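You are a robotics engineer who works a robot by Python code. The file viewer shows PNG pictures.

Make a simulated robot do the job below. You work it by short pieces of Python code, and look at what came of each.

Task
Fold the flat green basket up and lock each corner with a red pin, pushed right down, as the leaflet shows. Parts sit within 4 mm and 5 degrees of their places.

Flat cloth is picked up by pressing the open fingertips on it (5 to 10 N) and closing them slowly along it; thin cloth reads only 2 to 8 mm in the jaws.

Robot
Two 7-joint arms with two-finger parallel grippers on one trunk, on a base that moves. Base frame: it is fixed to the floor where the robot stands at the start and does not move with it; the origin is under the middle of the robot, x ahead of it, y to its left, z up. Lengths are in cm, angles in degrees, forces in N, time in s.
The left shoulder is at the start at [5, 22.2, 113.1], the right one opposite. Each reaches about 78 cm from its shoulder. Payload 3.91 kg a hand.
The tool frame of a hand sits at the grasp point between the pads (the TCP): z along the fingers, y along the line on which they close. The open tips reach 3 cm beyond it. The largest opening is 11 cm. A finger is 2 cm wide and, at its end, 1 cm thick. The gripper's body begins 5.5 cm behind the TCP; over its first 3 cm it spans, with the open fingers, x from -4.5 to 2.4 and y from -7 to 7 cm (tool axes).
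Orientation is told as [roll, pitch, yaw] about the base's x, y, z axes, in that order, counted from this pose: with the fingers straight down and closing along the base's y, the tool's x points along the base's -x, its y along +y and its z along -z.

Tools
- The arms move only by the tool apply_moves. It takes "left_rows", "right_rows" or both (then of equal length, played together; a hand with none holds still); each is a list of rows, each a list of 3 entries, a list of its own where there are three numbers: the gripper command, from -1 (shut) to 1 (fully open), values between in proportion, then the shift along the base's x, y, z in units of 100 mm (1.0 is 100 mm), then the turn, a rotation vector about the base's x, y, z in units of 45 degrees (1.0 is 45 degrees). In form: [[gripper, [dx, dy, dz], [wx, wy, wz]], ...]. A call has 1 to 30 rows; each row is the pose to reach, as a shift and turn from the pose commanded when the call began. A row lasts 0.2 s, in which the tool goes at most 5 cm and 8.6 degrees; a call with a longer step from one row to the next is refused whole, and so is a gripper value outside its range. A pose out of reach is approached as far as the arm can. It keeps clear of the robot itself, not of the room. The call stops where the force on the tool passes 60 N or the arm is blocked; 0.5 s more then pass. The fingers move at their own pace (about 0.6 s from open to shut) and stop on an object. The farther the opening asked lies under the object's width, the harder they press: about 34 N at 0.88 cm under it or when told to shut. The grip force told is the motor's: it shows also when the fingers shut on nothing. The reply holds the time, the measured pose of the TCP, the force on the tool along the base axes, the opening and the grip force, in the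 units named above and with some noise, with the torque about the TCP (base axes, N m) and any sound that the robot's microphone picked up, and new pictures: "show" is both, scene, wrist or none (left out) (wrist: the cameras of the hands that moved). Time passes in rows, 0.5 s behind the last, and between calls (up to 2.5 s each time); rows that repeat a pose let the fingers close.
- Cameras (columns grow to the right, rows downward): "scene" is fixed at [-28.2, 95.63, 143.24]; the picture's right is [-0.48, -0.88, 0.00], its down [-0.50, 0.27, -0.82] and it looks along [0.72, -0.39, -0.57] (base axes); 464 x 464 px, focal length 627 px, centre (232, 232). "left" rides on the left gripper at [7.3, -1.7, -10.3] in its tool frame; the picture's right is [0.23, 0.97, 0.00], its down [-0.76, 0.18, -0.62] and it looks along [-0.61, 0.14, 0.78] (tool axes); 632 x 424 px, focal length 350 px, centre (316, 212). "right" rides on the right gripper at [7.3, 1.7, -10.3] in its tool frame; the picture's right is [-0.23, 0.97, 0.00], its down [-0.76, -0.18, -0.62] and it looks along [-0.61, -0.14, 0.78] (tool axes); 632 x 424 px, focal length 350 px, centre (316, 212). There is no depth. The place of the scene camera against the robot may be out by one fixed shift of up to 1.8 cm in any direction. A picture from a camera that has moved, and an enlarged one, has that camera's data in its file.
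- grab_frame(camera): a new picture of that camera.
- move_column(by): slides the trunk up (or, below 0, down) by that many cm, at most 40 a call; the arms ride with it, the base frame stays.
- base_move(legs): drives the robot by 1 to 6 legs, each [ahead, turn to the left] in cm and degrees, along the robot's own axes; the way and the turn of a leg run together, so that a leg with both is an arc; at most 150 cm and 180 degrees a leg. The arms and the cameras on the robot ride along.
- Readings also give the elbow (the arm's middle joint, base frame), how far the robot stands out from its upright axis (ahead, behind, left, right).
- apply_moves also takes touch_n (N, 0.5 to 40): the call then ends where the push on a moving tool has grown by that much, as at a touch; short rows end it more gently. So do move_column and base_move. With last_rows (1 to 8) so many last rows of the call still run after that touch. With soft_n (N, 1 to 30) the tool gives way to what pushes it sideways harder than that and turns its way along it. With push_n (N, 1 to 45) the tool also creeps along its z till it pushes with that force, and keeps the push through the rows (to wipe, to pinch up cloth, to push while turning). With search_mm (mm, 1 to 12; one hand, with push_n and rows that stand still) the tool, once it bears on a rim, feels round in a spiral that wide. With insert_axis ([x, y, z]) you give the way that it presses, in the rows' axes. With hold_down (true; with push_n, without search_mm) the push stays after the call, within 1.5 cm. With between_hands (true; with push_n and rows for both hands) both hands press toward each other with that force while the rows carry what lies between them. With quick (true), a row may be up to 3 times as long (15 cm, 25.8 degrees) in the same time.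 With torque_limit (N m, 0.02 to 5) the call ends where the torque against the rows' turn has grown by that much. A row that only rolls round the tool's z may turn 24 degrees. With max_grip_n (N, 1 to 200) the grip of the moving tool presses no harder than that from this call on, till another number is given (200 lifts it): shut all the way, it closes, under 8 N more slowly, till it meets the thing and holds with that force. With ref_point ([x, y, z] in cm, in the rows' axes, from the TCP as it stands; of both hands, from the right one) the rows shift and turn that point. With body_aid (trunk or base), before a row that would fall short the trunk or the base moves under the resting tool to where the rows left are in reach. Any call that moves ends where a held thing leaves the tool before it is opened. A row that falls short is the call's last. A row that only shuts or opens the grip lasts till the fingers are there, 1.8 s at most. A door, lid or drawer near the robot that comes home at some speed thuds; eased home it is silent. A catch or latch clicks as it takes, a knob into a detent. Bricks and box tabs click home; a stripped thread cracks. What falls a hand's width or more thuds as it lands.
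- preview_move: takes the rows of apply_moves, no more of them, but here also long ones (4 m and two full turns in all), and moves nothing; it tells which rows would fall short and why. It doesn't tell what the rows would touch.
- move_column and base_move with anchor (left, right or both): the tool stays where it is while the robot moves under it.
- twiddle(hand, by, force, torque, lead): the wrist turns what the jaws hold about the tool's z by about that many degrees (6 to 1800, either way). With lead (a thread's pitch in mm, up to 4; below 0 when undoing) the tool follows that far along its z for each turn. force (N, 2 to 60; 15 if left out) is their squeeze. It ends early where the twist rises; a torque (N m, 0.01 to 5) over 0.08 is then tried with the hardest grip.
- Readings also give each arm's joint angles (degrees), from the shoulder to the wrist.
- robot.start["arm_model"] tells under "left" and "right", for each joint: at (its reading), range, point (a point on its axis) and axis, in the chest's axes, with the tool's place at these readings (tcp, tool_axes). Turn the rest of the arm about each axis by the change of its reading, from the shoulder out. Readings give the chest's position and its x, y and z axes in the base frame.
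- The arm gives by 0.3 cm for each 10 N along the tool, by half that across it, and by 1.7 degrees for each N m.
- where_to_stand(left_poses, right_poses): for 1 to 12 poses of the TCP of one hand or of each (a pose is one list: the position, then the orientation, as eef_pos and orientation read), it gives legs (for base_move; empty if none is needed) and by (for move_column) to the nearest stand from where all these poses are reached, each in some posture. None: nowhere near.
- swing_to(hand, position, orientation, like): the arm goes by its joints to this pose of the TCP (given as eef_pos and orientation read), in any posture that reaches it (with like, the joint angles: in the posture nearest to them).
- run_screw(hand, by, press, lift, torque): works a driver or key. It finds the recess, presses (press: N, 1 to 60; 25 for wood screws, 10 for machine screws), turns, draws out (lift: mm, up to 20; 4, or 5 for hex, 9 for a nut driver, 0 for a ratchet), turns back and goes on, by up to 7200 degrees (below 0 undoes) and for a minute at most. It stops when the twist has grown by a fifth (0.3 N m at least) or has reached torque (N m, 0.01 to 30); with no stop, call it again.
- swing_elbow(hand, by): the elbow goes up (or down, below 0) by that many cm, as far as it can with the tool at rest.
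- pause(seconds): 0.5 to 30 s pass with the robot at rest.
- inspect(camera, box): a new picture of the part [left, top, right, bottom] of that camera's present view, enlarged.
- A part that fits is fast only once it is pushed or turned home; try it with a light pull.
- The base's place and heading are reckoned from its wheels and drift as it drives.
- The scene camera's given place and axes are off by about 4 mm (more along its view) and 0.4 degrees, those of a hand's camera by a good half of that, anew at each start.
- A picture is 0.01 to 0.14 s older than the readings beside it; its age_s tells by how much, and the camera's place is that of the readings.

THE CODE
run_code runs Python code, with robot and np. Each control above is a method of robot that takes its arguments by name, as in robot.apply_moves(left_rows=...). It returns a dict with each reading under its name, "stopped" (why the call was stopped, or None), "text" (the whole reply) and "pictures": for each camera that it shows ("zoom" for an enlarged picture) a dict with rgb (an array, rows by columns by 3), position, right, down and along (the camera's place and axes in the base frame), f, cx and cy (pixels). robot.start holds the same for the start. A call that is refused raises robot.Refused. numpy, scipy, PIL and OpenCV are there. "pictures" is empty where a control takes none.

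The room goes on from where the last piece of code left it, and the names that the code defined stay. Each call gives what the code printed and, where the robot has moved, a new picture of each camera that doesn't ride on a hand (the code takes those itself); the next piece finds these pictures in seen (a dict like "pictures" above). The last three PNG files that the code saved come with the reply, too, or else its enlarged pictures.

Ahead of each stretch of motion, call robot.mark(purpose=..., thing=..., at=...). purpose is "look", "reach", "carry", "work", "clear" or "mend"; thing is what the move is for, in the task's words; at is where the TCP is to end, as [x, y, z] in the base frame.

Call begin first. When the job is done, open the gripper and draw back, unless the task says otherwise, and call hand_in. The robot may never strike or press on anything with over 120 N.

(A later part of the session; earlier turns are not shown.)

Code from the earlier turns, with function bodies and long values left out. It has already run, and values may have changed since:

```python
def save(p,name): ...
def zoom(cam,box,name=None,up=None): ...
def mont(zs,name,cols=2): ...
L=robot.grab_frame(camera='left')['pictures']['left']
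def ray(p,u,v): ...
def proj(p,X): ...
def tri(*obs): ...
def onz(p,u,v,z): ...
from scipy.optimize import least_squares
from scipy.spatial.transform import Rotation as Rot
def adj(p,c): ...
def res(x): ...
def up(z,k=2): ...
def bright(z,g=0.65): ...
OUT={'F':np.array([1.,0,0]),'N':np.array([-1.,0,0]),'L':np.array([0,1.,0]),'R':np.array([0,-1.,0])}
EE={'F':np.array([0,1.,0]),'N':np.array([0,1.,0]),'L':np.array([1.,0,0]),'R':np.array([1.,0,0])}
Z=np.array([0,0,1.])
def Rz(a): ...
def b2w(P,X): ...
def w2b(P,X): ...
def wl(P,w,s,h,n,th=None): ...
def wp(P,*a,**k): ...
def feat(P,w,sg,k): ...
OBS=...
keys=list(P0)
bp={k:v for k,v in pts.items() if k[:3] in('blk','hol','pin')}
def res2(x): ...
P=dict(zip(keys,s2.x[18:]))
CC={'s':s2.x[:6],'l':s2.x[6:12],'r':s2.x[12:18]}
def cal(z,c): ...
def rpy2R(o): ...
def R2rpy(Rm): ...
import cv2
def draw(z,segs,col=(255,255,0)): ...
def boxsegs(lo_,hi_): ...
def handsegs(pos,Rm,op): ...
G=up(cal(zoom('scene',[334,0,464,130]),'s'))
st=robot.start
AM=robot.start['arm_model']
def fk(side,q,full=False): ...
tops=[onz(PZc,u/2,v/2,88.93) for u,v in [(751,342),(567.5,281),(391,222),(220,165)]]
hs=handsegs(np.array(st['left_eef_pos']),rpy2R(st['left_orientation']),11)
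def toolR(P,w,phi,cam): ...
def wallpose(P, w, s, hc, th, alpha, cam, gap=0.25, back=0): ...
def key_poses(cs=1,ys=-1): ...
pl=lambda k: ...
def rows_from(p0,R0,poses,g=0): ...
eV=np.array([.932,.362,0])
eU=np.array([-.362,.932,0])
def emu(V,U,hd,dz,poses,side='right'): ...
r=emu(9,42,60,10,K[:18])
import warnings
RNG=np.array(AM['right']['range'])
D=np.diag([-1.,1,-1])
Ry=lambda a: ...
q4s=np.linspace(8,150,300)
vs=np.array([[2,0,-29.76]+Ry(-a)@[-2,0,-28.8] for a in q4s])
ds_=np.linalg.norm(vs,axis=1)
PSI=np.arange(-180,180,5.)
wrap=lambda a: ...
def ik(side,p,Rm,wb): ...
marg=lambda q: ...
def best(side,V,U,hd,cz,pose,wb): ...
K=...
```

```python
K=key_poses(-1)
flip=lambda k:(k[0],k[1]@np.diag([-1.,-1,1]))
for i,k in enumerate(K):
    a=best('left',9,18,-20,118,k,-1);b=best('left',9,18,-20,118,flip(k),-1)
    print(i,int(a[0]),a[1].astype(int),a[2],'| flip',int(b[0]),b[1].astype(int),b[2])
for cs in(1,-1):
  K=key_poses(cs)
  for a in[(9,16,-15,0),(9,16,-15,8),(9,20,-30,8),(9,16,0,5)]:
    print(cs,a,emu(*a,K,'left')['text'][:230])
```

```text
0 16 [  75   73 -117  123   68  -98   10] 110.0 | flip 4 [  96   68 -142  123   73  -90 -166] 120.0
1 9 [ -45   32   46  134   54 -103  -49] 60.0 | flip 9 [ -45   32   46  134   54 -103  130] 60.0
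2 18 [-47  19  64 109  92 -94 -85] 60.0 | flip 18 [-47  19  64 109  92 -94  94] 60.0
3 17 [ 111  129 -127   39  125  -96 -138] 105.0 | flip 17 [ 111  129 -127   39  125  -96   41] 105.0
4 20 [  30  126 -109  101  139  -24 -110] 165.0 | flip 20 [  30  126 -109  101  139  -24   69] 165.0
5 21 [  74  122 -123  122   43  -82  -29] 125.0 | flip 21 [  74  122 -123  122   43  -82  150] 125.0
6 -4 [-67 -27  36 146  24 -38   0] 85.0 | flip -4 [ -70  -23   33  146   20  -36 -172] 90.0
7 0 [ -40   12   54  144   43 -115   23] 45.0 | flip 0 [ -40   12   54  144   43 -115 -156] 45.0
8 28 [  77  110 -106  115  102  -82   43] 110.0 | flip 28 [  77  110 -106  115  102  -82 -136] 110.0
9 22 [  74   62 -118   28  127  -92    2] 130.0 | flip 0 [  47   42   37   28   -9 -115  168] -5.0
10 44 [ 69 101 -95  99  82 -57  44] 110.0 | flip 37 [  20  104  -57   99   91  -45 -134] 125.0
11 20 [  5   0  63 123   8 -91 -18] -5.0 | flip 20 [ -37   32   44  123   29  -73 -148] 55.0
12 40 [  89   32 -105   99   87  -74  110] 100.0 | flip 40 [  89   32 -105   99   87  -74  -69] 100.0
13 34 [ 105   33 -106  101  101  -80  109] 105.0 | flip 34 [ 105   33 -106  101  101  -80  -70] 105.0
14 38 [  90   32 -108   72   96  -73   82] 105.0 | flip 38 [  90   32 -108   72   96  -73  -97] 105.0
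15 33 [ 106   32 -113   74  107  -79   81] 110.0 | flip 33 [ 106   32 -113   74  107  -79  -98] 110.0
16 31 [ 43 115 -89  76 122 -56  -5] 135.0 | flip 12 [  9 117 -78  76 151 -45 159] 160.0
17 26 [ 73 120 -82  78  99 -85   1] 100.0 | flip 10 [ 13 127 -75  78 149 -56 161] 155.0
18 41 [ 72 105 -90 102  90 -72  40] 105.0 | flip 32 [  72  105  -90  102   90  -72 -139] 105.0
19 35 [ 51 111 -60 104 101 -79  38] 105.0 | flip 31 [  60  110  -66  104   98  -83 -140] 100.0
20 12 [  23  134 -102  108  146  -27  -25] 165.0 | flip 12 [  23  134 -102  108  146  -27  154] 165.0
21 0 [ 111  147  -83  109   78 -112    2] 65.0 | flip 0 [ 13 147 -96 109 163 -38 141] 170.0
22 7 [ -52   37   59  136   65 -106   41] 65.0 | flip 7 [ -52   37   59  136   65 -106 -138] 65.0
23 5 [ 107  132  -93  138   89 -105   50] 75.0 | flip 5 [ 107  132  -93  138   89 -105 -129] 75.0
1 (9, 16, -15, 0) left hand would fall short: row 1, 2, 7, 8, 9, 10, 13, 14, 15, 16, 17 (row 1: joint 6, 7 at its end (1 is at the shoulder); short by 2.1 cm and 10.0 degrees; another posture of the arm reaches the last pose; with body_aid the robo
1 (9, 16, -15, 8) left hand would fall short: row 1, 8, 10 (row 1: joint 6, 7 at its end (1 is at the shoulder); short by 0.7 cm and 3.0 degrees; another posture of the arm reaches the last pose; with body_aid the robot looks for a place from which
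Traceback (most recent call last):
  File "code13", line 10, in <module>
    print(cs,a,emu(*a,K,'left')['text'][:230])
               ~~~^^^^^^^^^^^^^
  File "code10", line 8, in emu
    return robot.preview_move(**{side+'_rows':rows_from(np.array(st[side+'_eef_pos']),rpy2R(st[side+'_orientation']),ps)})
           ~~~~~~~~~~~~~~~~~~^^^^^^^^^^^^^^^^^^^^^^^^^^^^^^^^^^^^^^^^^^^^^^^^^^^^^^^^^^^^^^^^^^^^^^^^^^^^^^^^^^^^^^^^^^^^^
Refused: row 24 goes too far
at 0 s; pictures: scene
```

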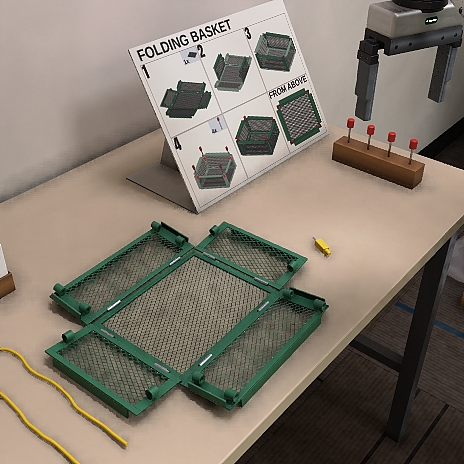

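```python
def hookR(az,beta,sg=1):
    d=np.array([np.cos(np.radians(az)),np.sin(np.radians(az)),0]);b=np.radians(beta)
    z=np.cos(b)*d-np.sin(b)*Z;y=sg*(np.sin(b)*d+np.cos(b)*Z);return np.stack([np.cross(y,z),y,z],1)
def hook(P,w,th,gam=0,beta=40,delta=0.5,hc=7.2,sg=1,dz=0,op=11):
    # side hook at the wall's -s end; the finger's inner upper edge crosses the wall's side edge at radius hc
    lg=w in'FN';Lh=P['Ll'] if lg else P['Ls']
    az=P['yaw']+(90-gam if lg else gam);Rm=hookR(az,beta,sg)
    c=wp(P,w,-Lh,hc,-P['t'],th);o=Rz(P['yaw'])@OUT[w];e=Rz(P['yaw'])@EE[w]
    tipc=c+Rm[:,2]*delta/(Rm[:,2]@e)
    xs=-np.sign(Rm[:,0]@o)
    return tipc-Rm@[xs*1.0,-sg*op/2,3]+[0,0,dz],Rm
def pinR(az,tilt):
    return Rz(az)@Ry(-tilt)@D
def pinpose(top,az,tilt=40,drop=1.3):
    Rm=pinR(az,tilt);return np.asarray(top)-[0,0,drop]-Rm@[1,0,3],Rm
def mg(pose,cz=113.2):
    a=best('left',0,0,0,cz,pose,-1);return (int(a[0]),None if a[1] is None else a[1].astype(int),a[2])
for w,gs in(('R',(0,20)),('L',(0,10,20)),('N',(0,20,45)),('F',(15,30,45))):
    for g in gs:
        for th in(7.4,90): print(w,g,th,mg(hook(P,w,th,g)),'| flipped',mg(hook(P,w,th,g,sg=-1))[0])
for i in(0,3):
    for az in(-5,20): print('pin',i,az,mg(pinpose(tops[i],az)),mg(pinpose(tops[i]+[0,0,9],az)))
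for sx in(1,-1):
    for sy in(1,-1):
        t_=b2w(P,[sx*7.7,sy*10.2,10.1]);print(sx,sy,mg(pinpose(t_,60)),mg(pinpose(t_+[0,0,8],60)))
```

```text
R 0 7.4 (18, array([   4,   -1,   51,  125,   17,  -82, -114]), np.float64(-5.0)) | flipped 18
R 0 90 (21, array([   4,   16,   58,  122,   30,  -92, -109]), np.float64(5.0)) | flipped 21
R 20 7.4 (17, array([  3,  -2,  42, 126,  -4, -77, -91]), np.float64(-5.0)) | flipped 17
R 20 90 (18, array([  12,    8,   53,  125,    4,  -91, -100]), np.float64(-5.0)) | flipped 18
L 0 7.4 (15, array([ -20,   63,   63,   31,   87,  -60, -156]), np.float64(45.0)) | flipped 29
L 0 90 (42, array([ -23,   50,   74,   70,   68,  -71, -128]), np.float64(35.0)) | flipped 42
L 10 7.4 (34, array([ -30,   58,   62,   45,   86,  -50, -137]), np.float64(55.0)) | flipped 43
L 10 90 (44, array([ -18,   46,   74,   77,   56,  -70, -117]), np.float64(30.0)) | flipped 44
L 20 7.4 (47, array([ -14,   51,   71,   54,   55,  -55, -124]), np.float64(30.0)) | flipped 52
L 20 90 (46, array([ -17,   44,   72,   82,   46,  -68, -104]), np.float64(30.0)) | flipped 46
N 0 7.4 (23, array([-32, 109,  -9, 120,  60, -90,  70]), np.float64(130.0)) | flipped 23
N 0 90 (26, array([-30, 120,  -4, 109,  73, -86,  58]), np.float64(135.0)) | flipped 26
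N 20 7.4 (15, array([  2,  -3,  43, 128, -39, -88, -54]), np.float64(-5.0)) | flipped 15
N 20 90 (25, array([ -7, 107, -19, 118,  51, -88,  43]), np.float64(120.0)) | flipped 25
N 45 7.4 (10, array([  0,  -7,  54, 133, -13, -77, -81]), np.float64(-5.0)) | flipped 10
N 45 90 (18, array([ 13,   7,  46, 125, -19, -90, -79]), np.float64(-5.0)) | flipped 18
F 15 7.4 (-99, None, None) | flipped -99
F 15 90 (30, array([  94,   58, -115,   58,   53,  -84,   17]), np.float64(110.0)) | flipped 24
F 30 7.4 (22, array([ 60,  27,  19,  24, -48, -59, -26]), np.float64(-5.0)) | flipped 18
F 30 90 (36, array([  93,   66, -110,   70,   45,  -77,   10]), np.float64(105.0)) | flipped 34
F 45 7.4 (41, array([ 49,  25,  25,  43, -34, -56, -49]), np.float64(-5.0)) | flipped 41
F 45 90 (45, array([  86,   73, -100,   78,   39,  -69,    0]), np.float64(100.0)) | flipped 39
pin 0 -5 (18, array([ 20,  22, -25, 125,  13, -96,  30]), np.float64(30.0)) (15, array([ 54,  42, -47, 128,  41, -98,  55]), np.float64(60.0))
pin 0 20 (23, array([  85,   39, -102,  120,   40,  -89,  107]), np.float64(95.0)) (20, array([ 102,   39, -101,  123,   57,  -91,  104]), np.float64(100.0))
pin 3 -5 (47, array([ 63,  45, -68,  96,  43, -64,  47]), np.float64(75.0)) (45, array([ 85,  47, -82,  98,  58, -66,  49]), np.float64(85.0))
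pin 3 20 (42, array([  89,   36, -104,   92,   47,  -70,   89]), np.float64(100.0)) (39, array([ 100,   38, -102,   94,   57,  -75,   83]), np.float64(100.0))
1 1 (50, array([ 17,  63,  19,  52,  33, -63,  18]), np.float64(45.0)) (52, array([ 22,  83,  -8,  54,  59, -62,  28]), np.float64(75.0))
1 -1 (48, array([ 64,  82, -74,  88,  47, -66,  76]), np.float64(95.0)) (40, array([-24, 106,  12,  89,  65, -62,  77]), np.float64(110.0))
-1 1 (38, array([-27,  46,  64,  92,  36, -76,  18]), np.float64(45.0)) (29, array([-31,  54,  72,  94,  42, -85,  20]), np.float64(45.0))
-1 -1 (19, array([-22,  44,  39, 124,  22, -95,  51]), np.float64(50.0)) (17, array([-47,  65,  61, 126,  44, -95,  66]), np.float64(70.0))
at 0 s; pictures: none, as the robot has not moved
```

```python
p0=np.array(st['left_eef_pos']);R0=D.copy()
lift=lambda k,h,b=0:(k[0]+[0,0,h]-b*k[1][:,2]*[1,1,0],k[1])
seq=[]
for w,g0,g1 in(('R',0,0),('L',12,5),('N',0,0),('F',40,15)):
    seq+=[lift(hook(P,w,7.4,g0),3,3),hook(P,w,7.4,g0),hook(P,w,45,(g0+g1)/2),hook(P,w,90,g1),lift(hook(P,w,90,g1),2,3)]
seq+=[pinpose(tops[0]+[0,0,5],10),pinpose(tops[0],10),pinpose(tops[0]+[0,0,9],10),pinpose(b2w(P,[7.7,10.2,18]),60)]
print(robot.preview_move(left_rows=rows_from(p0,R0,seq))['text'])
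from scipy.ndimage import map_coordinates, gaussian_filter1d
def prims(P):
    B=[]
    for w in'FNLR':
        lg=w in'FN';Lh=P['Ll'] if lg else P['Ls'];fl=P['fl'] if lg else P['fs'];t=P['t'];H=P['H'];es=P['es_l'] if lg else P['es_s']
        B+=[(w,[-Lh,0,-t],[Lh,H,t],1),(w,[-fl,H-0.25,-P['fd']],[fl,H,-t],1)]
        for sg in(1,-1):
            if lg: B.append((w,[sg*(Lh-0.125)-0.125,P['lip0'],t],[sg*(Lh-0.125)+0.125,P['lip1'],P['lipn']],1))
            for h1,l_ in([(P['eU'],1.4),(P['eL'],1.2)] if lg else[(P['eM'],1.2)]):
                B.append((w,[sg*es-.68,h1-l_,t],[sg*es+.68,h1,P['en']+.68],0))
    B.append(('B',[-P['bx'],-P['by'],0],[P['bx'],P['by'],0.25],1));return B
def toW(P,w,X):
    X=np.atleast_2d(X)
    if w=='B': return b2w(P,X)
    return wp(P,w,X[:,0:1],X[:,1:2],X[:,2:3])
def modelsegs(P,eyes=True):
    S=[toW(P,w,s_) for w,a,b,e in prims(P) if e for s_ in boxsegs(a,b)]
    an=np.linspace(0,2*np.pi,25)
    for w,a,b,e in prims(P):
        if not e and eyes: S.append(toW(P,w,np.stack([(a[0]+b[0])/2+.65*np.cos(an),0*an+b[1],P['en']+.65*np.sin(an)],1)))
    return S
def edge_obs(P,z,srch=0.35,step=0.35):
    im=z['rgb'].astype(float);Hh,Ww=im.shape[:2];mask=np.zeros((Hh,Ww),np.uint8);B=prims(P)
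    for w,a,b,e in B:
        X=toW(P,w,np.vstack(boxsegs(a,b)))
        if ((X-z['position'])@z['along']).min()<1: 
            X=toW(P,w,np.vstack([np.linspace(*s_,12) for s_ in boxsegs(a,b)]));X=X[(X-z['position'])@z['along']>1]
            if len(X)<3: continue
        cv2.fillConvexPoly(mask,cv2.convexHull(np.round(proj(z,X)-.5).astype(np.int32)),1)
    gr=(im[...,1]-im[...,0])/(im[...,1]+im[...,0]+8);O=[]
    for w,a,b,e in B:
        if not e: continue
        for s_ in boxsegs(a,b):
            Ln=np.linalg.norm(s_[1]-s_[0])
            if Ln<0.5: continue
            n=max(int(Ln/step),2);Xl=s_[0]+((np.arange(n)+.5)/n)[:,None]*(s_[1]-s_[0]);X=toW(P,w,Xl)
            uv=proj(z,X);tg=proj(z,toW(P,w,Xl+0.01*(s_[1]-s_[0])))-uv;dep=(X-z['position'])@z['along']
            for i in range(n):
                if dep[i]<3: continue
                N=int(max(5,srch*z['f']/dep[i]))+4
                if not(N<uv[i,0]<Ww-N and N<uv[i,1]<Hh-N): continue
                nn=np.array([tg[i,1],-tg[i,0]]);nn/=np.linalg.norm(nn)
                m=lambda k:mask[int(uv[i,1]+k*nn[1]),int(uv[i,0]+k*nn[0])]
                if m(2.5) and not m(-2.5): nn=-nn
                if m(2.5) or not m(-2.5) or m(N-1) or m(N/2): continue
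                ks=np.arange(-N,N+1);c=[uv[i,1]-.5+ks*nn[1],uv[i,0]-.5+ks*nn[0]]
                g=map_coordinates(gr,c,order=1);r_=map_coordinates(im[...,0],c,order=1)
                ii=np.nonzero(g>0.1)[0]
                if len(ii)==0 or ii[-1]>2*N-4 or ii[-1]<3: continue
                j=ii[-1]
                if g[j+4]>-0.02 or r_[j+4]<55: continue
                d=np.clip(np.diff(r_[j-2:j+4]),0,None)**2
                if d.sum()<100: continue
                k=ks[j-2]+.5+(d*np.arange(5)).sum()/d.sum()
                O.append((w,Xl[i],uv[i]+k*nn,nn,z['f']/dep[i]))
    return O
def edge_res(P,z,O):
    out=[]
    for w in'FNLRB':
        o=[x for x in O if x[0]==w]
        if o:
            uv=proj(z,toW(P,w,np.array([x[1] for x in o])))
            out.append(((uv-np.array([x[2] for x in o]))*np.array([x[3] for x in o])).sum(1)/np.array([x[4] for x in o]))
    return np.concatenate(out) if out else np.zeros(0)
def fitP(P,zs,free=('cx','cy','yaw','thF','thN','thL','thR'),srchs=(0.6,0.3,0.15),verbose=True):
    P=dict(P);x0=np.array([P[k] for k in free])
    for sr in srchs:
        Os=[edge_obs(P,z,sr) for z in zs]
        f=lambda x:np.concatenate([edge_res({**P,**dict(zip(free,x))},z,O)/0.03 for z,O in zip(zs,Os)]+[(x-x0)/3])
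        s_=least_squares(f,[P[k] for k in free],loss='soft_l1' if sr>0.2 else 'cauchy');P.update(zip(free,s_.x))
    if verbose: print({k:round(float(P[k]),2) for k in free},'n',{w:sum(x[0]==w for O in Os for x in O) for w in'FNLRB'},'med mm',round(float(np.median(abs(s_.fun)))*0.3,2))
    return P
def scene_shots(): return [zoom('scene',b) for b in([35,280,185,430],[130,270,280,420],[190,210,340,360],[80,200,230,350])]
SS0=scene_shots();Pt=fitP(P,[cal(z,'s') for z in SS0])
LL0=[zoom('left',b) for b in([340,0,550,141],[340,120,550,261],[422,120,632,261])]
Pt2=fitP(P,[cal(z,'l') for z in LL0])
mont([draw(cal(z,'s'),modelsegs(Pt)) for z in SS0[:2]],'a.png')
```

```text
left hand would fall short: row 16, 17, 18, 19, 22 (row 16: joint 1 at its end (1 is at the shoulder); short by 3.1 cm and 5.0 degrees; another posture of the arm reaches the last pose; with body_aid the robot looks for a place from which the rows are in reach)
{'cx': 34.26, 'cy': 68.82, 'yaw': 23.75, 'thF': 7.41, 'thN': 7.11, 'thL': 7.88, 'thR': 7.76} n {'F': 77, 'N': 82, 'L': 55, 'R': 108, 'B': 0} med mm 0.1
{'cx': 34.27, 'cy': 68.84, 'yaw': 23.82, 'thF': 7.36, 'thN': 7.51, 'thL': 8.71, 'thR': 7.5} n {'F': 76, 'N': 24, 'L': 10, 'R': 56, 'B': 0} med mm 0.1
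at 0 s; pictures: scene, a.png
```

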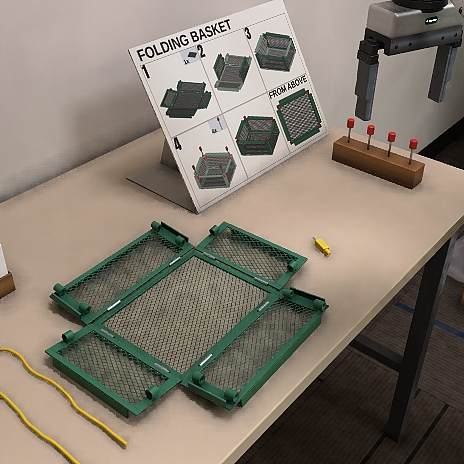

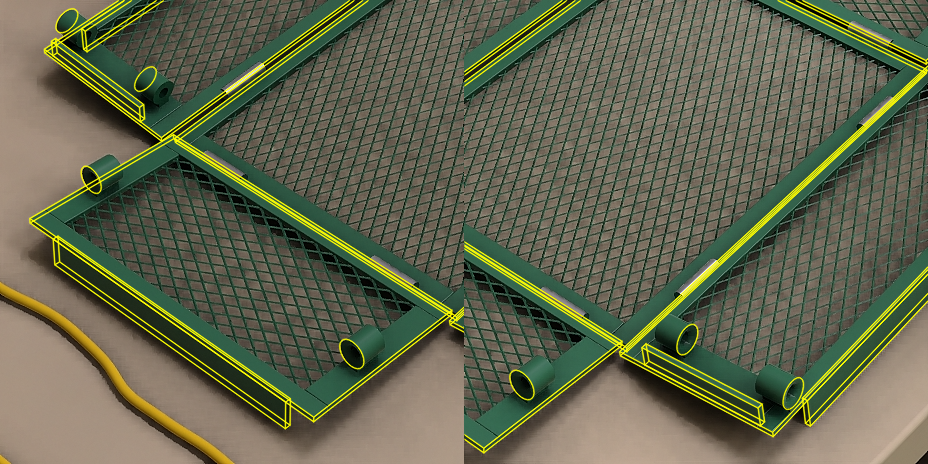

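```python
def mkseq(order):
    seq=[]
    for w,g0,g1 in order:
        seq+=[lift(hook(P,w,7.4,g0),3,3),hook(P,w,7.4,g0),hook(P,w,45,(g0+g1)/2),hook(P,w,90,g1),lift(hook(P,w,90,g1),2,3)]
    return seq+[pinpose(tops[0]+[0,0,5],20),pinpose(tops[0],20),pinpose(tops[0]+[0,0,9],20),pinpose(b2w(P,[7.7,10.2,18]),60)]
for order in([('R',0,0),('L',12,5),('N',30,20),('F',40,20)],[('R',0,0),('L',12,5),('F',40,20),('N',20,20)],[('R',0,0),('L',12,5),('F',40,20),('N',0,0)],[('L',12,5),('R',0,0),('F',40,20),('N',20,20)],[('R',0,0),('L',12,5),('N',15,15),('F',40,20)]):
    print(order,robot.preview_move(left_rows=rows_from(p0,R0,mkseq(order)))['text'][:150])
LF=[zoom('left',b) for b in([125,85,231,156],[400,150,506,221])]
mont([draw(bright(z,0.6),hs[:24]) for z in LF]+[bright(z,0.6) for z in LF],'a.png')
```

```text
[('R', 0, 0), ('L', 12, 5), ('N', 30, 20), ('F', 40, 20)] every row is in reach
[('R', 0, 0), ('L', 12, 5), ('F', 40, 20), ('N', 20, 20)] left hand would fall short: row 11, 12, 13, 14, 22 (row 11: joint 1 at its end (1 is at the shoulder); short by 2.5 cm and 3.0 degrees; another postur
[('R', 0, 0), ('L', 12, 5), ('F', 40, 20), ('N', 0, 0)] left hand would fall short: row 11, 12, 13, 14, 22 (row 11: joint 1 at its end (1 is at the shoulder); short by 2.5 cm and 3.0 degrees; another postur
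[('L', 12, 5), ('R', 0, 0), ('F', 40, 20), ('N', 20, 20)] every row is in reach
[('R', 0, 0), ('L', 12, 5), ('N', 15, 15), ('F', 40, 20)] every row is in reach
at 0 s; pictures: scene, a.png
```

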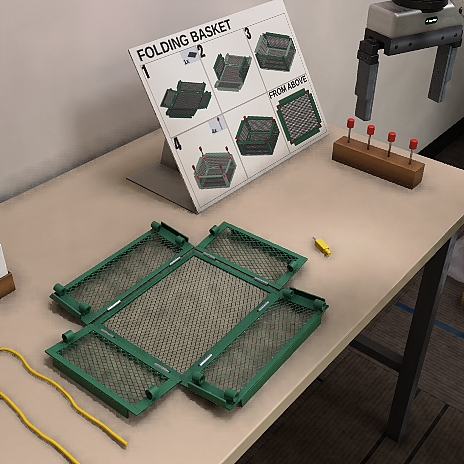

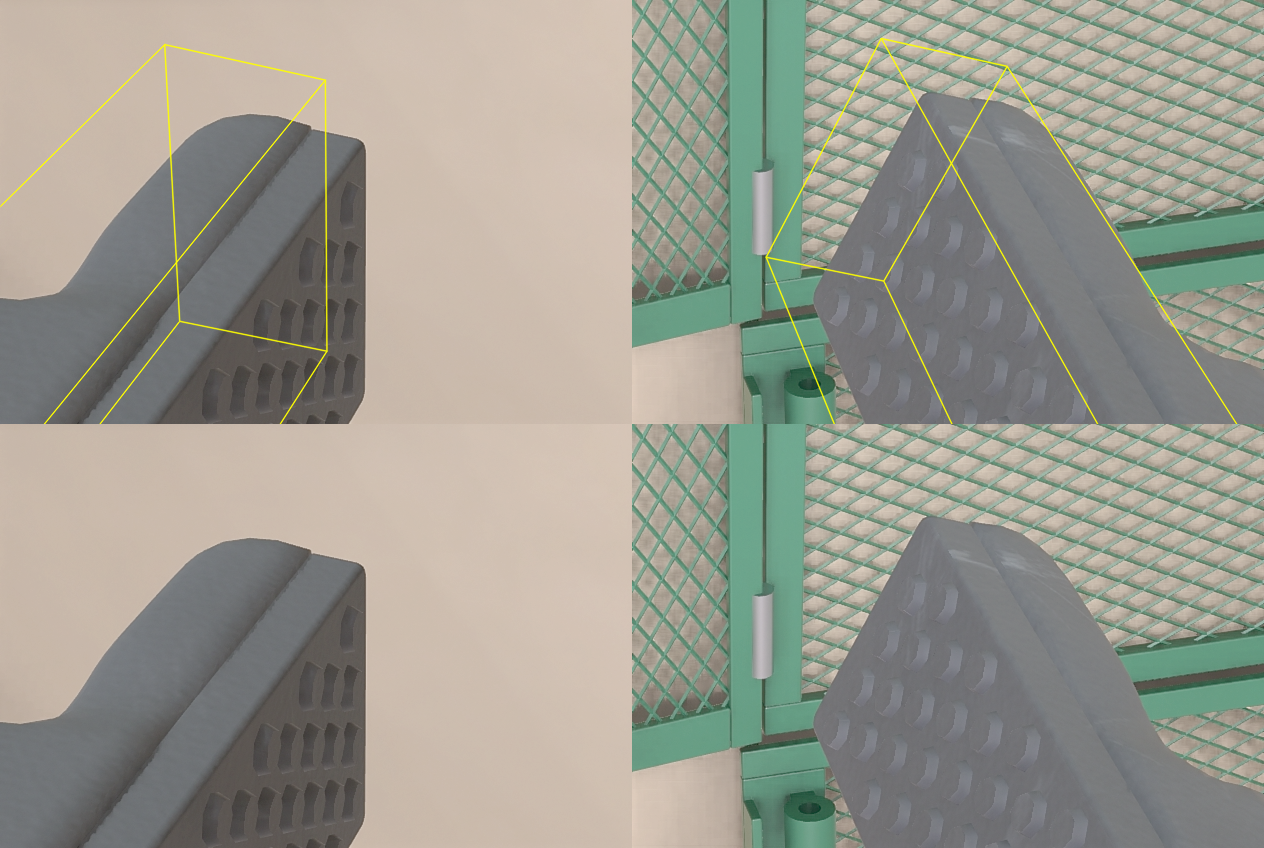

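```python
from scipy.spatial.transform import Slerp
from scipy.interpolate import PchipInterpolator
a_=np.radians(13.17);p_=np.radians(38.6)
MR=np.array([[np.sin(a_),np.cos(a_),0],[-np.cos(p_)*np.cos(a_),np.cos(p_)*np.sin(a_),-np.sin(p_)],[-np.sin(p_)*np.cos(a_),np.sin(p_)*np.sin(a_),np.cos(p_)]]).T
MP=np.array([7.3,-1.71,-10.3])
def tool_of(z):
    Rc=Rot.from_matrix(np.stack([z['right'],z['down'],z['along']],1)).as_matrix();Rt=Rc@MR.T
    return z['position']-Rt@MP,Rt
print(tool_of(L)[0],R2rpy(tool_of(L)[1]))
CMD={'p':np.array([26.7,41.13,111.75]),'R':D.copy(),'g':1.0};LAST={}
def brief(r):
    print('t',r['time_s'],'stop',r['stopped'],'pos',r['left_eef_pos'],'err',np.array(r['left_eef_pos'])-CMD['p'],'rot err',np.degrees(Rot.from_matrix(rpy2R(r['left_orientation'])@CMD['R'].T).as_rotvec()),
      '\n F',r['left_ft_force'],'M',r['left_moment'],'op',r['left_opening'],r['left_grasp_force'],'q',r['left_joint angles'],'elb',r['left_elbow'],'cz',r['chest position'][2])
    ex={k:v for k,v in r.items() if k not in robot.start}
    if ex: print(ex)
def run(poses,gs=None,**kw):
    rows=rows_from(CMD['p'],CMD['R'],poses,CMD['g'])
    if gs is not None:
        for r_,g in zip(rows,np.broadcast_to(gs,len(rows))): r_[0]=float(g)
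    r=robot.apply_moves(left_rows=rows,**kw);LAST['r']=r
    CMD['g']=rows[-1][0];CMD['p'],CMD['R']=np.array(poses[-1][0]),poses[-1][1]
    brief(r)
    if r['stopped'] or 'push_n' in kw or 'soft_n' in kw: CMD['p']=np.array(r['left_eef_pos'])
    return r
def path(way,v=3.5,w=7.5,start=None):
    W=[start or(CMD['p'],CMD['R'])]+list(way);ps=np.array([k[0] for k in W]);Rs=Rot.from_matrix([k[1] for k in W])
    cost=lambda ps,Rs:np.r_[0,np.cumsum(np.maximum(np.linalg.norm(np.diff(ps,axis=0),axis=1)/v,np.degrees((Rs[1:]*Rs[:-1].inv()).magnitude())/w)+1e-6)]
    t=cost(ps,Rs);f=PchipInterpolator(t,ps);sl=Slerp(t,Rs);tt=np.linspace(0,t[-1],400);c=cost(f(tt),sl(tt))
    n=int(np.ceil(c[-1]+1.0));wt=np.ones(n)
    if n>2: wt[0]=wt[-1]=0.5
    ts=np.clip(np.interp(np.cumsum(wt)/wt.sum()*c[-1],c,tt),0,t[-1]);return[(f(x),sl(x).as_matrix()) for x in ts]
def go(way,g=None,v=3.5,w=7.5,**kw):
    ps=path(way,v,w);gs=np.linspace(CMD['g'],CMD['g'] if g is None else g,len(ps)+1)[1:]
    if g is not None: gs[len(gs)//2:]=g
    assert len(ps)<=30,len(ps)
    t=robot.preview_move(left_rows=rows_from(CMD['p'],CMD['R'],ps))['text']
    if 'every row' not in t: raise RuntimeError(t)
    return run(ps,gs,**kw)
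def mark(pu,th,p): robot.mark(purpose=pu,thing=th,at=[float(x) for x in p])
pre=lift(hook(P,'R',7.4),1.2,2.0)
mark('reach','right short wall of the green basket',hook(P,'R',7.4)[0])
r=go([pre])
H1=robot.grab_frame(camera='left')['pictures']['left'];print(tool_of(H1)[0],R2rpy(tool_of(H1)[1]),r['left_orientation'])
save(draw(up(H1),modelsegs(P)),'a.png')
def szoom(X,sz=78):
    u,v=proj(cal(robot.start['pictures']['scene'],'s'),X);u=int(np.clip(u-sz/2,0,464-sz));v=int(np.clip(v-sz/2,0,464-sz));return zoom('scene',[u,v,u+sz,v+sz])
S1=szoom(feat(P,'R',-1,'ot'));R1=r
save(draw(bright(up(cal(S1,'s'))),handsegs(*tool_of(H1),11)[:24]),'b.png')
```

```text
[ 26.85  41.26 111.7 ] [ 0.15 -0.1   0.03]
t 3.0 stop None pos [34.61, 47.9, 88.23] err [ 0.06  0.06 -0.08] rot err [-0.1  -0.26  0.05] 
 F [-0.7, 0.4, 0.2] M [-0.01, 0.0, 0.01] op 10.99 0.1 q [38.8, 107.2, -79.4, 129.6, 3.3, -40.5, 16.0] elb [0.68, 51.28, 118.82] cz 113.22
{"left joints allow a turn about the tool's z of": [260.0, -240.0]}
[34.79 47.77 88.24] [ 50.17  -0.09 -66.25] [50.2, -0.2, -66.2]
at 3 s; pictures: scene, a.png, b.png
```

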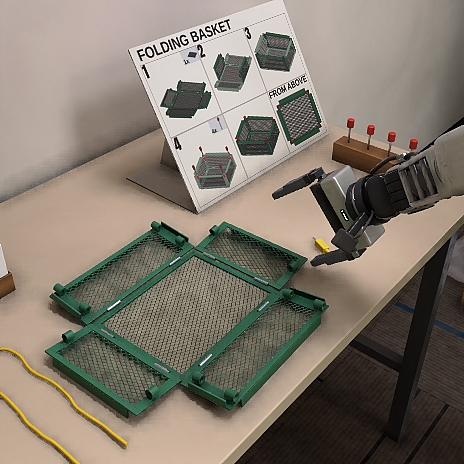

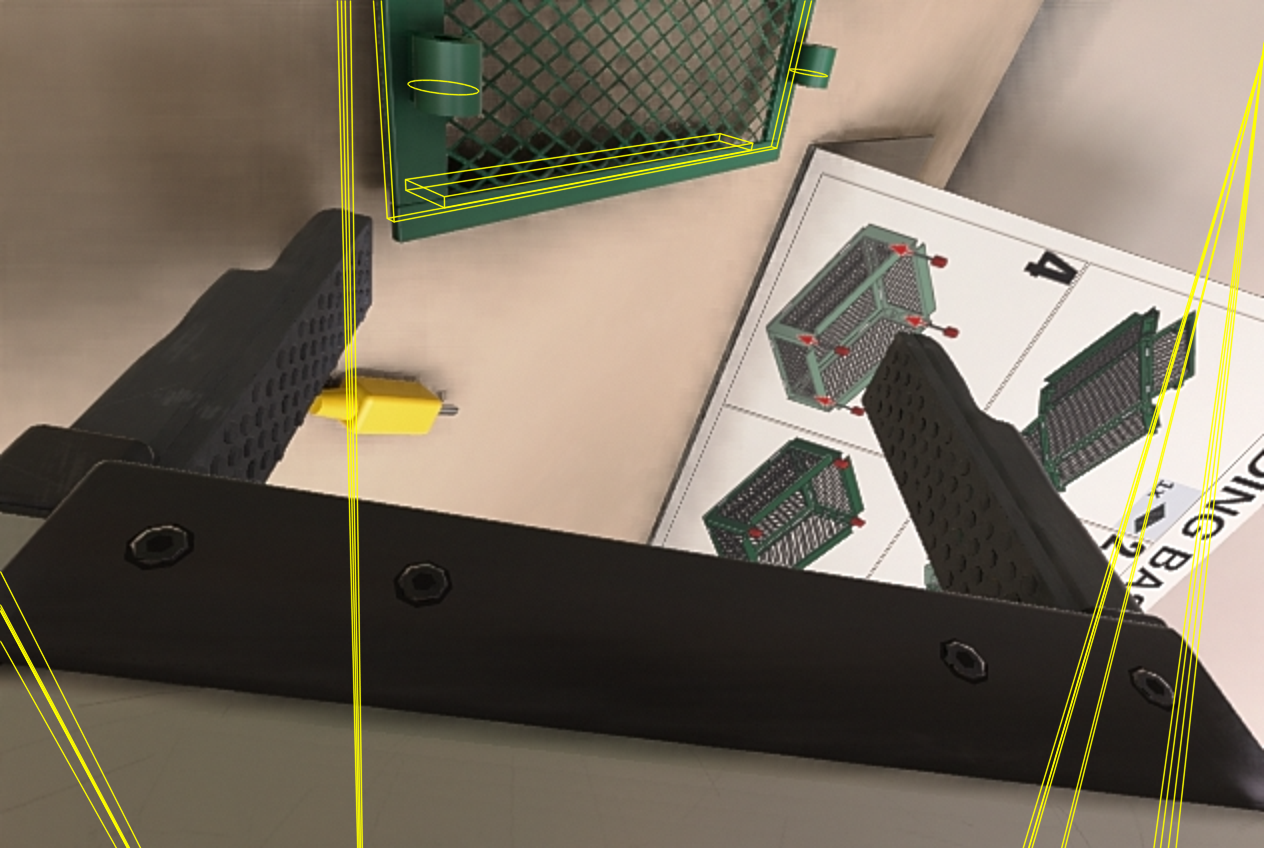

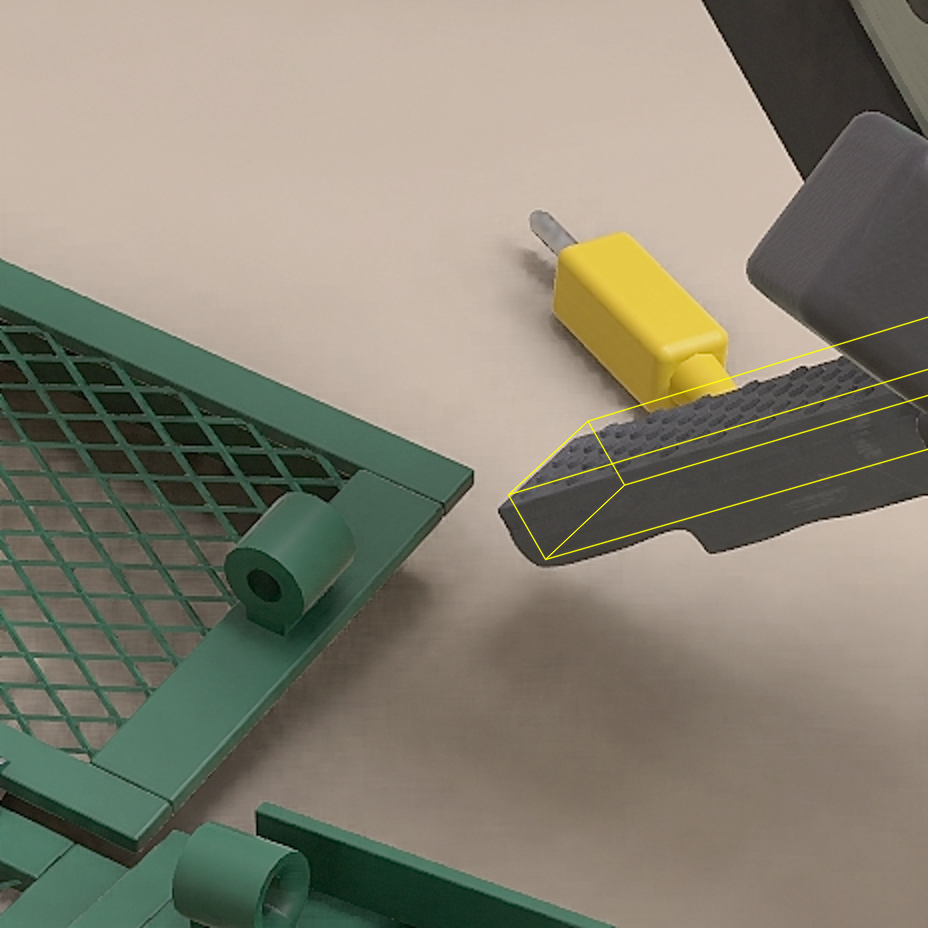

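```python
def pert(pose,d):  # world shift, world rotvec(deg)
    return pose[0]+d[:3],Rot.from_rotvec(np.radians(d[3:6])).as_matrix()@pose[1]
def handcam(z,pose,m):
    q=dict(z);Rc=pose[1]@Rot.from_rotvec(np.radians(m[3:6])).as_matrix()@MR
    q['position']=pose[0]+pose[1]@(MP+m[:3]);q['right'],q['down'],q['along']=Rc.T;return q
def given_tool(z,gm):
    p_,R_=tool_of(z);return p_-R_@gm[:3],R_@Rot.from_rotvec(np.radians(gm[3:6])).as_matrix()
HZ1=[zoom('left',b) for b in([130,0,330,134],[280,0,480,134])]
shots=[dict(z=L,read=(np.array(st['left_eef_pos']),rpy2R(st['left_orientation']))),dict(z=H1,read=(np.array(R1['left_eef_pos']),rpy2R(R1['left_orientation'])))]
FS=[(0,G,[-1,-5.5,3],668,697),(0,G,[1,-5.5,3],744,735),(0,G,[1,5.5,3],260,859),(1,up(S1),[1,-5.5,3],497,510)]
Graw=dict(G);Graw.update({k:robot.start['pictures']['scene'][k] for k in('position','right','down','along')});FS=[(i,Graw if z is G else z,X,u,v) for i,z,X,u,v in FS]
FH=[(LF[0],[1,-5.5,3],366,140),(LF[0],[-1,-5.5,3],365,398),(LF[1],[1,5.5,3],294,88),(LF[1],[-1,5.5,3],179,298)]
HO=[(0,p_,w,sg,f,u,v,1.0) for c,p_,w,sg,f,u,v in OBS if c=='l']+[(1,H1,'R',-1,'ot',201,120.5,0.7),(1,H1,'R',1,'ot',389.5,79.5,0.7)]
EO=[]
def unpack(x):
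    n=len(shots);return x[:6],x[6:12],x[12:18],x[18:24],x[24:27],x[27:27+6*n].reshape(n,6),dict(zip(keys,x[27+6*n:]))
def res3(x):
    cs,m,cr,gm,fg,ds,P=unpack(x)
    out=[cs[:3]/1.0,cs[3:]/0.35,m[:3]/0.2,m[3:]/0.4,cr[:3]/0.17,cr[3:]/0.2,gm[:3]/0.2,gm[3:]/0.3,fg/[0.04,0.04,0.05],[P['h0']/0.01]]
    T=[]
    for sh,d in zip(shots,ds):
        t_=pert(given_tool(sh['z'],gm),d);T.append(t_)
        out+=[d[:3]/0.04,d[3:]/0.06,(t_[0]-sh['read'][0])/0.06,np.degrees(Rot.from_matrix(t_[1]@sh['read'][1].T).as_rotvec())/0.12]
    fc=lambda X:np.array(X)+np.sign(X)*fg
    for k,o in bp.items():
        ob=[(adj(p,cs) if c=='s' else adj(p,cr) if c=='r' else handcam(p,T[0],m),u,v) for c,p,u,v in o];X,_=tri(*ob)
        for p,u,v in ob: out.append((proj(p,X)-[u,v])/1.2)
        if k=='blkBot': out.append([(X[2]-P['z0'])/0.05])
    for w in 'FNLR': out.append([(feat(P,w,1,'fl')[2]-0.04-P['z0'])/0.05])
    for c,p,w,sg,f,u,v in OBS:
        if c=='s': out.append(proj(adj(p,cs),feat(P,w,sg,f))-[u,v])
    for i,p,w,sg,f,u,v,sd in HO: out.append((proj(handcam(p,T[i],m),feat(P,w,sg,f))-[u,v])/sd)
    for i,z,O in EO: out.append(edge_res(P,handcam(z,T[i],m),O)/0.04)
    for i,z,X,u,v in FS: out.append((proj(adj(z,cs),T[i][0]+T[i][1]@fc(X))-[u,v])/2)
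    for z,X,u,v in FH: out.append((proj(handcam(z,(np.zeros(3),np.eye(3)),m),fc(X))-[u,v])/3)
    return np.concatenate(out)
x3=np.r_[CC['s'],np.zeros(21+12),[P[k] for k in keys]]
for it in range(2):
    s3=least_squares(res3,x3,loss='soft_l1');x3=s3.x;cs,m,cr,gm,fg,ds,Pn=unpack(x3)
    T1=pert(given_tool(H1,gm),ds[1]);EO=[(1,z,edge_obs(Pn,handcam(z,T1,m),0.15)) for z in HZ1]
print(s3.cost,[len(e[2]) for e in EO]);print('cs',cs,'\nm',m,'\ncr',cr,'\ngm',gm,'\nfg',fg,'\n',ds);print({k:round(float(v),2) for k,v in Pn.items()});print(s3.fun[-16:])
print('tool',T1[0],'cmd',CMD['p'])
```

```text
34.93291614786776 [35, 42]
cs [ 0.14  0.24 -0.89 -0.06  0.68 -0.08] 
m [ 0.01 -0.17  0.15 -0.05 -0.03 -0.05] 
cr [-0.07 -0.05  0.   -0.03 -0.01 -0.02] 
gm [-0.14  0.09  0.06  0.02  0.02  0.01] 
fg [-0.03  0.05 -0.04] 
 [[ 0.   -0.   -0.03 -0.02  0.   -0.02]
 [-0.03  0.    0.02 -0.01 -0.02  0.01]]
{'cx': 34.16, 'cy': 68.53, 'yaw': 23.74, 'z0': 80.11, 'dl': 8.67, 'ds': 11.15, 'zh': 0.52, 'H': 7.94, 'h0': -0.01, 't': 0.12, 'Ll': 11.59, 'Ls': 8.36, 'thF': 7.31, 'thN': 7.3, 'thL': 7.84, 'thR': 7.48, 'lip0': 1.37, 'lip1': 7.34, 'lipn': 1.08, 'es_l': 10.18, 'es_s': 7.69, 'en': 0.97, 'eU': 7.96, 'eM': 5.2, 'eL': 2.56, 'el': 1.21, 'eUl': 1.42, 'fd': 1.53, 'fl': 9.39, 'fs': 6.87, 'bx': 8.48, 'by': 10.99}
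[-0.44 -0.27 -0.96  0.02  0.55 -0.35 -0.3   0.5  -0.04 -0.38 -0.02 -0.12 -0.14  0.08  0.11 -0.19]
tool [34.61 47.85 88.22] cmd [34.55 47.84 88.31]
at 3 s; pictures: 064_zoom.png, 065_zoom.png
```

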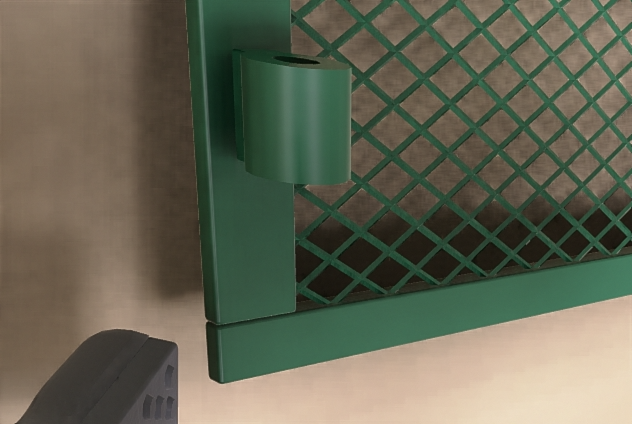

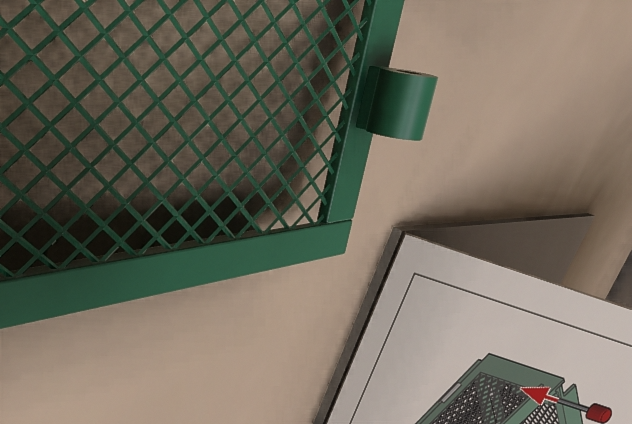

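```python
P=dict(Pn);CC['s']=cs.copy();MM=m.copy();GM=gm.copy()
def hcal(z): return handcam(z,given_tool(z,GM),MM)
def now_tool():
    z=robot.grab_frame(camera='left')['pictures']['left'];return given_tool(z,GM),hcal(z)
CMD['p']=T1[0].copy()
h0=hook(P,'R',P['thR'],delta=0.55,op=11.08,dz=-0.02)
mark('reach','right short wall of the green basket',h0[0])
r=go([lift(h0,0.05,0.9),h0],v=0.7)
t_,hz=now_tool();print(t_[0]-h0[0])
za=szoom(feat(P,'R',-1,'ot'))
if np.linalg.norm(r['left_ft_force'])<5:
    ths=[8.5,11,15,20,25,30,33]
    ps=[hook(P,'R',th,delta=0.55,op=11.08) for th in ths]
    mark('work','fold up the right short wall',hook(P,'R',90)[0])
    r=run(ps)
zb=szoom(feat(P,'R',-1,'ot')+[0,0,2])
mont([za,zb],'a.png')
Pt=fitP({**P,'thR':33},[cal(z,'s') for z in scene_shots()])
t_,hz=now_tool();print(t_[0]-CMD['p']);save(hz,'b.png')
```

```text
t 4.0 stop None pos [35.85, 48.2, 87.23] err [-0.09 -0.03  0.09] rot err [-0.18 -0.08  0.16] 
 F [-0.7, -0.3, -1.2] M [-0.04, -0.01, 0.02] op 10.99 0.0 q [38.5, 104.1, -78.7, 126.4, 4.0, -40.6, 15.0] elb [2.26, 51.59, 117.55] cz 113.21
{"left joints allow a turn about the tool's z of": [260.0, -220.0]}
[-0.17  0.11 -0.02]
t 5.7 stop None pos [35.37, 49.26, 90.14] err [-0.15  0.07 -0.03] rot err [-0.18 -0.08  0.16] 
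 F [0.2, -0.1, -0.4] M [0.02, 0.0, 0.01] op 10.99 0.1 q [38.3, 109.5, -74.9, 128.2, 10.3, -37.3, 11.0] elb [0.41, 50.95, 120.04] cz 113.22
{"left joints allow a turn about the tool's z of": [260.0, -240.0]}
{'cx': 34.22, 'cy': 68.57, 'yaw': 24.07, 'thF': 7.52, 'thN': 7.4, 'thL': 7.64, 'thR': 34.24} n {'F': 74, 'N': 82, 'L': 52, 'R': 184, 'B': 0} med mm 0.14
[-0.17  0.2  -0.11]
at 6 s; pictures: scene, a.png, b.png
```

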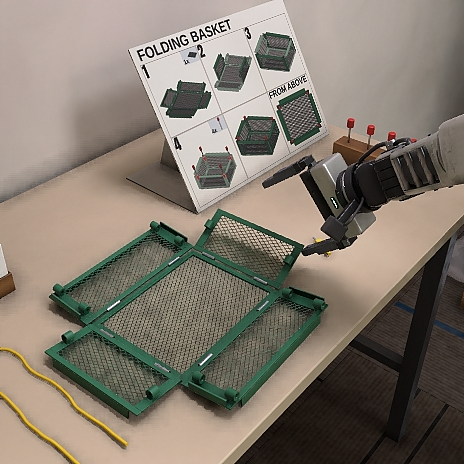

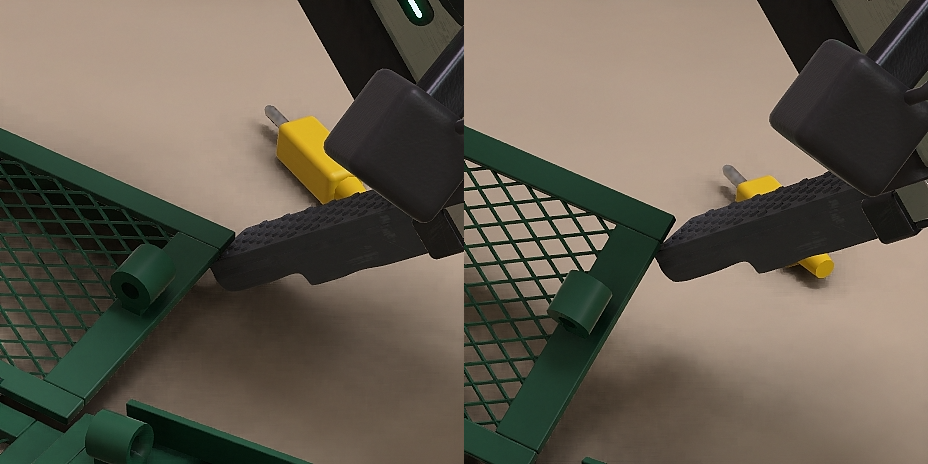

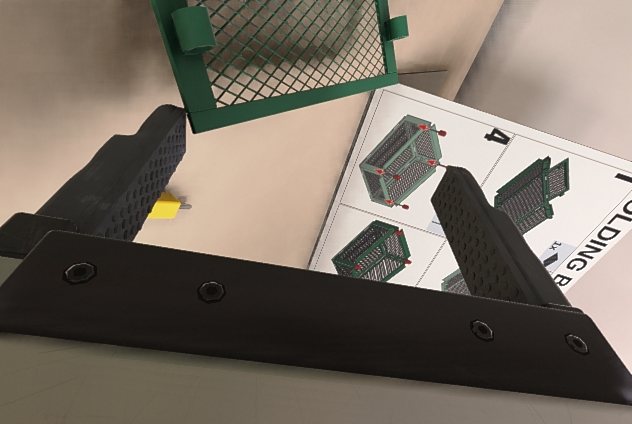

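```python
def wallco(P,w,X):
    b=w2b(P,X);th=np.radians(P['th'+w]);o=OUT[w];d=b-wl(P,w,0,0,0)
    return np.array([d@EE[w],d@(np.cos(th)*o+np.sin(th)*Z),d@(-np.sin(th)*o+np.cos(th)*Z)])
tipc=lambda t_,x=1:t_[0]+t_[1]@[x*0.97,-5.55,2.96]
print('tip in wall coords',wallco(Pt,'R',tipc(t_)),'side edge at',-P['Ls'])
zs=[hcal(zoom('left',b)) for b in([130,0,330,134],[280,0,480,134])]
Ph=fitP(Pt,zs,free=('cx','cy','z0'));print(wallco(Ph,'R',tipc(t_)))
mont([bright(zoom('left',[135,75,241,146]),0.5),bright(szoom(tipc(t_),50),0.5)],'a.png')
```

```text
tip in wall coords [-8.07  6.68 -0.6 ] side edge at -8.364747339292618
{'cx': 34.22, 'cy': 68.69, 'z0': 79.86} n {'F': 0, 'N': 0, 'L': 0, 'R': 231, 'B': 0} med mm 0.03
[-8.12  6.92 -0.46]
at 6 s; pictures: a.png
```

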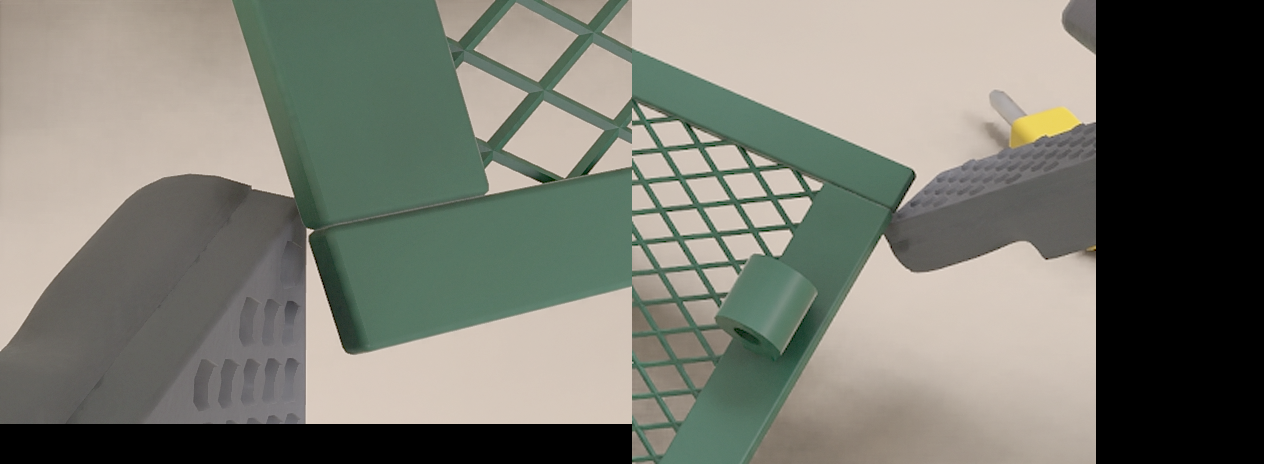

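```python
P.update({k:Pt[k] for k in('cx','cy','yaw','thR')})
ths=[36,41,47,53,59,65,71,77,82,85]
ps=[hook(P,'R',th,delta=np.interp(th,[33,85],[0.5,0.85]),op=11.08) for th in ths]
r=run(ps)
Pt=fitP({**P,'thR':86},[cal(z,'s') for z in scene_shots()])
t_,hz=now_tool();print(t_[0]-CMD['p'],wallco(Pt,'R',tipc(t_)))
mont([hz,draw(cal(szoom(b2w(P,[0,-11,4]),150),'s'),modelsegs(Pt))],'a.png')
```

```text
t 8.0 stop None pos [33.66, 54.29, 93.39] err [-0.11  0.05  0.14] rot err [-0.18 -0.08 -0.17] 
 F [-0.2, -0.2, 0.4] M [0.0, -0.01, 0.0] op 10.99 0.1 q [37.2, 118.8, -73.6, 123.5, 15.5, -23.9, 8.0] elb [-2.04, 49.28, 123.53] cz 113.22
{"left joints allow a turn about the tool's z of": [280.0, -250.0]}
{'cx': 34.34, 'cy': 68.61, 'yaw': 24.46, 'thF': 7.38, 'thN': 6.93, 'thL': 7.42, 'thR': 85.07} n {'F': 71, 'N': 83, 'L': 53, 'R': 81, 'B': 0} med mm 0.12
[-0.08  0.18 -0.14] [-7.74  6.35  0.01]
at 8 s; pictures: scene, a.png
```

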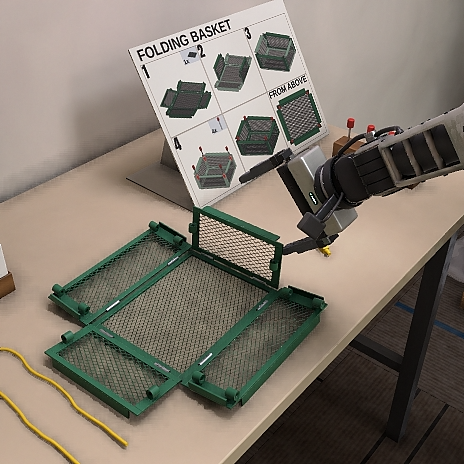

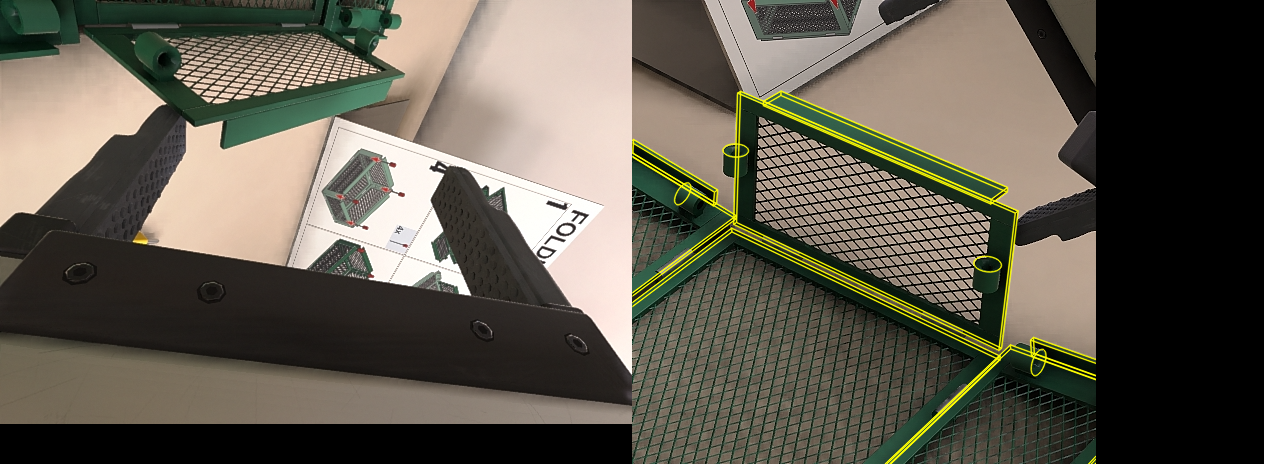

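```python
P.update({k:Pt[k] for k in('cx','cy','yaw','thR')})
bv=lambda v:Rz(P['yaw'])@np.array(v,float)
sh=lambda d:(CMD['p']+np.array(d,float),CMD['R'])
r=run([sh(bv([0,0.35,0.02])),sh(bv([0,0.66,0.03]))])
Pt=fitP({**P,'thR':90},[cal(z,'s') for z in scene_shots()])
t_,hz=now_tool();print(t_[0]-CMD['p'],wallco(Pt,'R',tipc(t_)))
save(hz,'a.png')
```

```text
t 8.9 stop None pos [33.37, 54.77, 93.43] err [-0.13 -0.07  0.15] rot err [-0.27 -0.12 -0.17] 
 F [0.3, -1.6, 1.4] M [-0.08, -0.02, 0.06] op 10.99 0.1 q [37.6, 119.2, -74.6, 122.6, 14.9, -22.3, 8.2] elb [-2.33, 49.25, 123.59] cz 113.22
{"left joints allow a turn about the tool's z of": [280.0, -250.0]}
{'cx': 34.32, 'cy': 68.67, 'yaw': 24.35, 'thF': 7.37, 'thN': 6.95, 'thL': 7.42, 'thR': 89.79} n {'F': 68, 'N': 84, 'L': 52, 'R': 86, 'B': 0} med mm 0.1
[-0.13  0.13 -0.04] [-7.78  6.45  0.06]
at 9 s; pictures: scene, a.png
```

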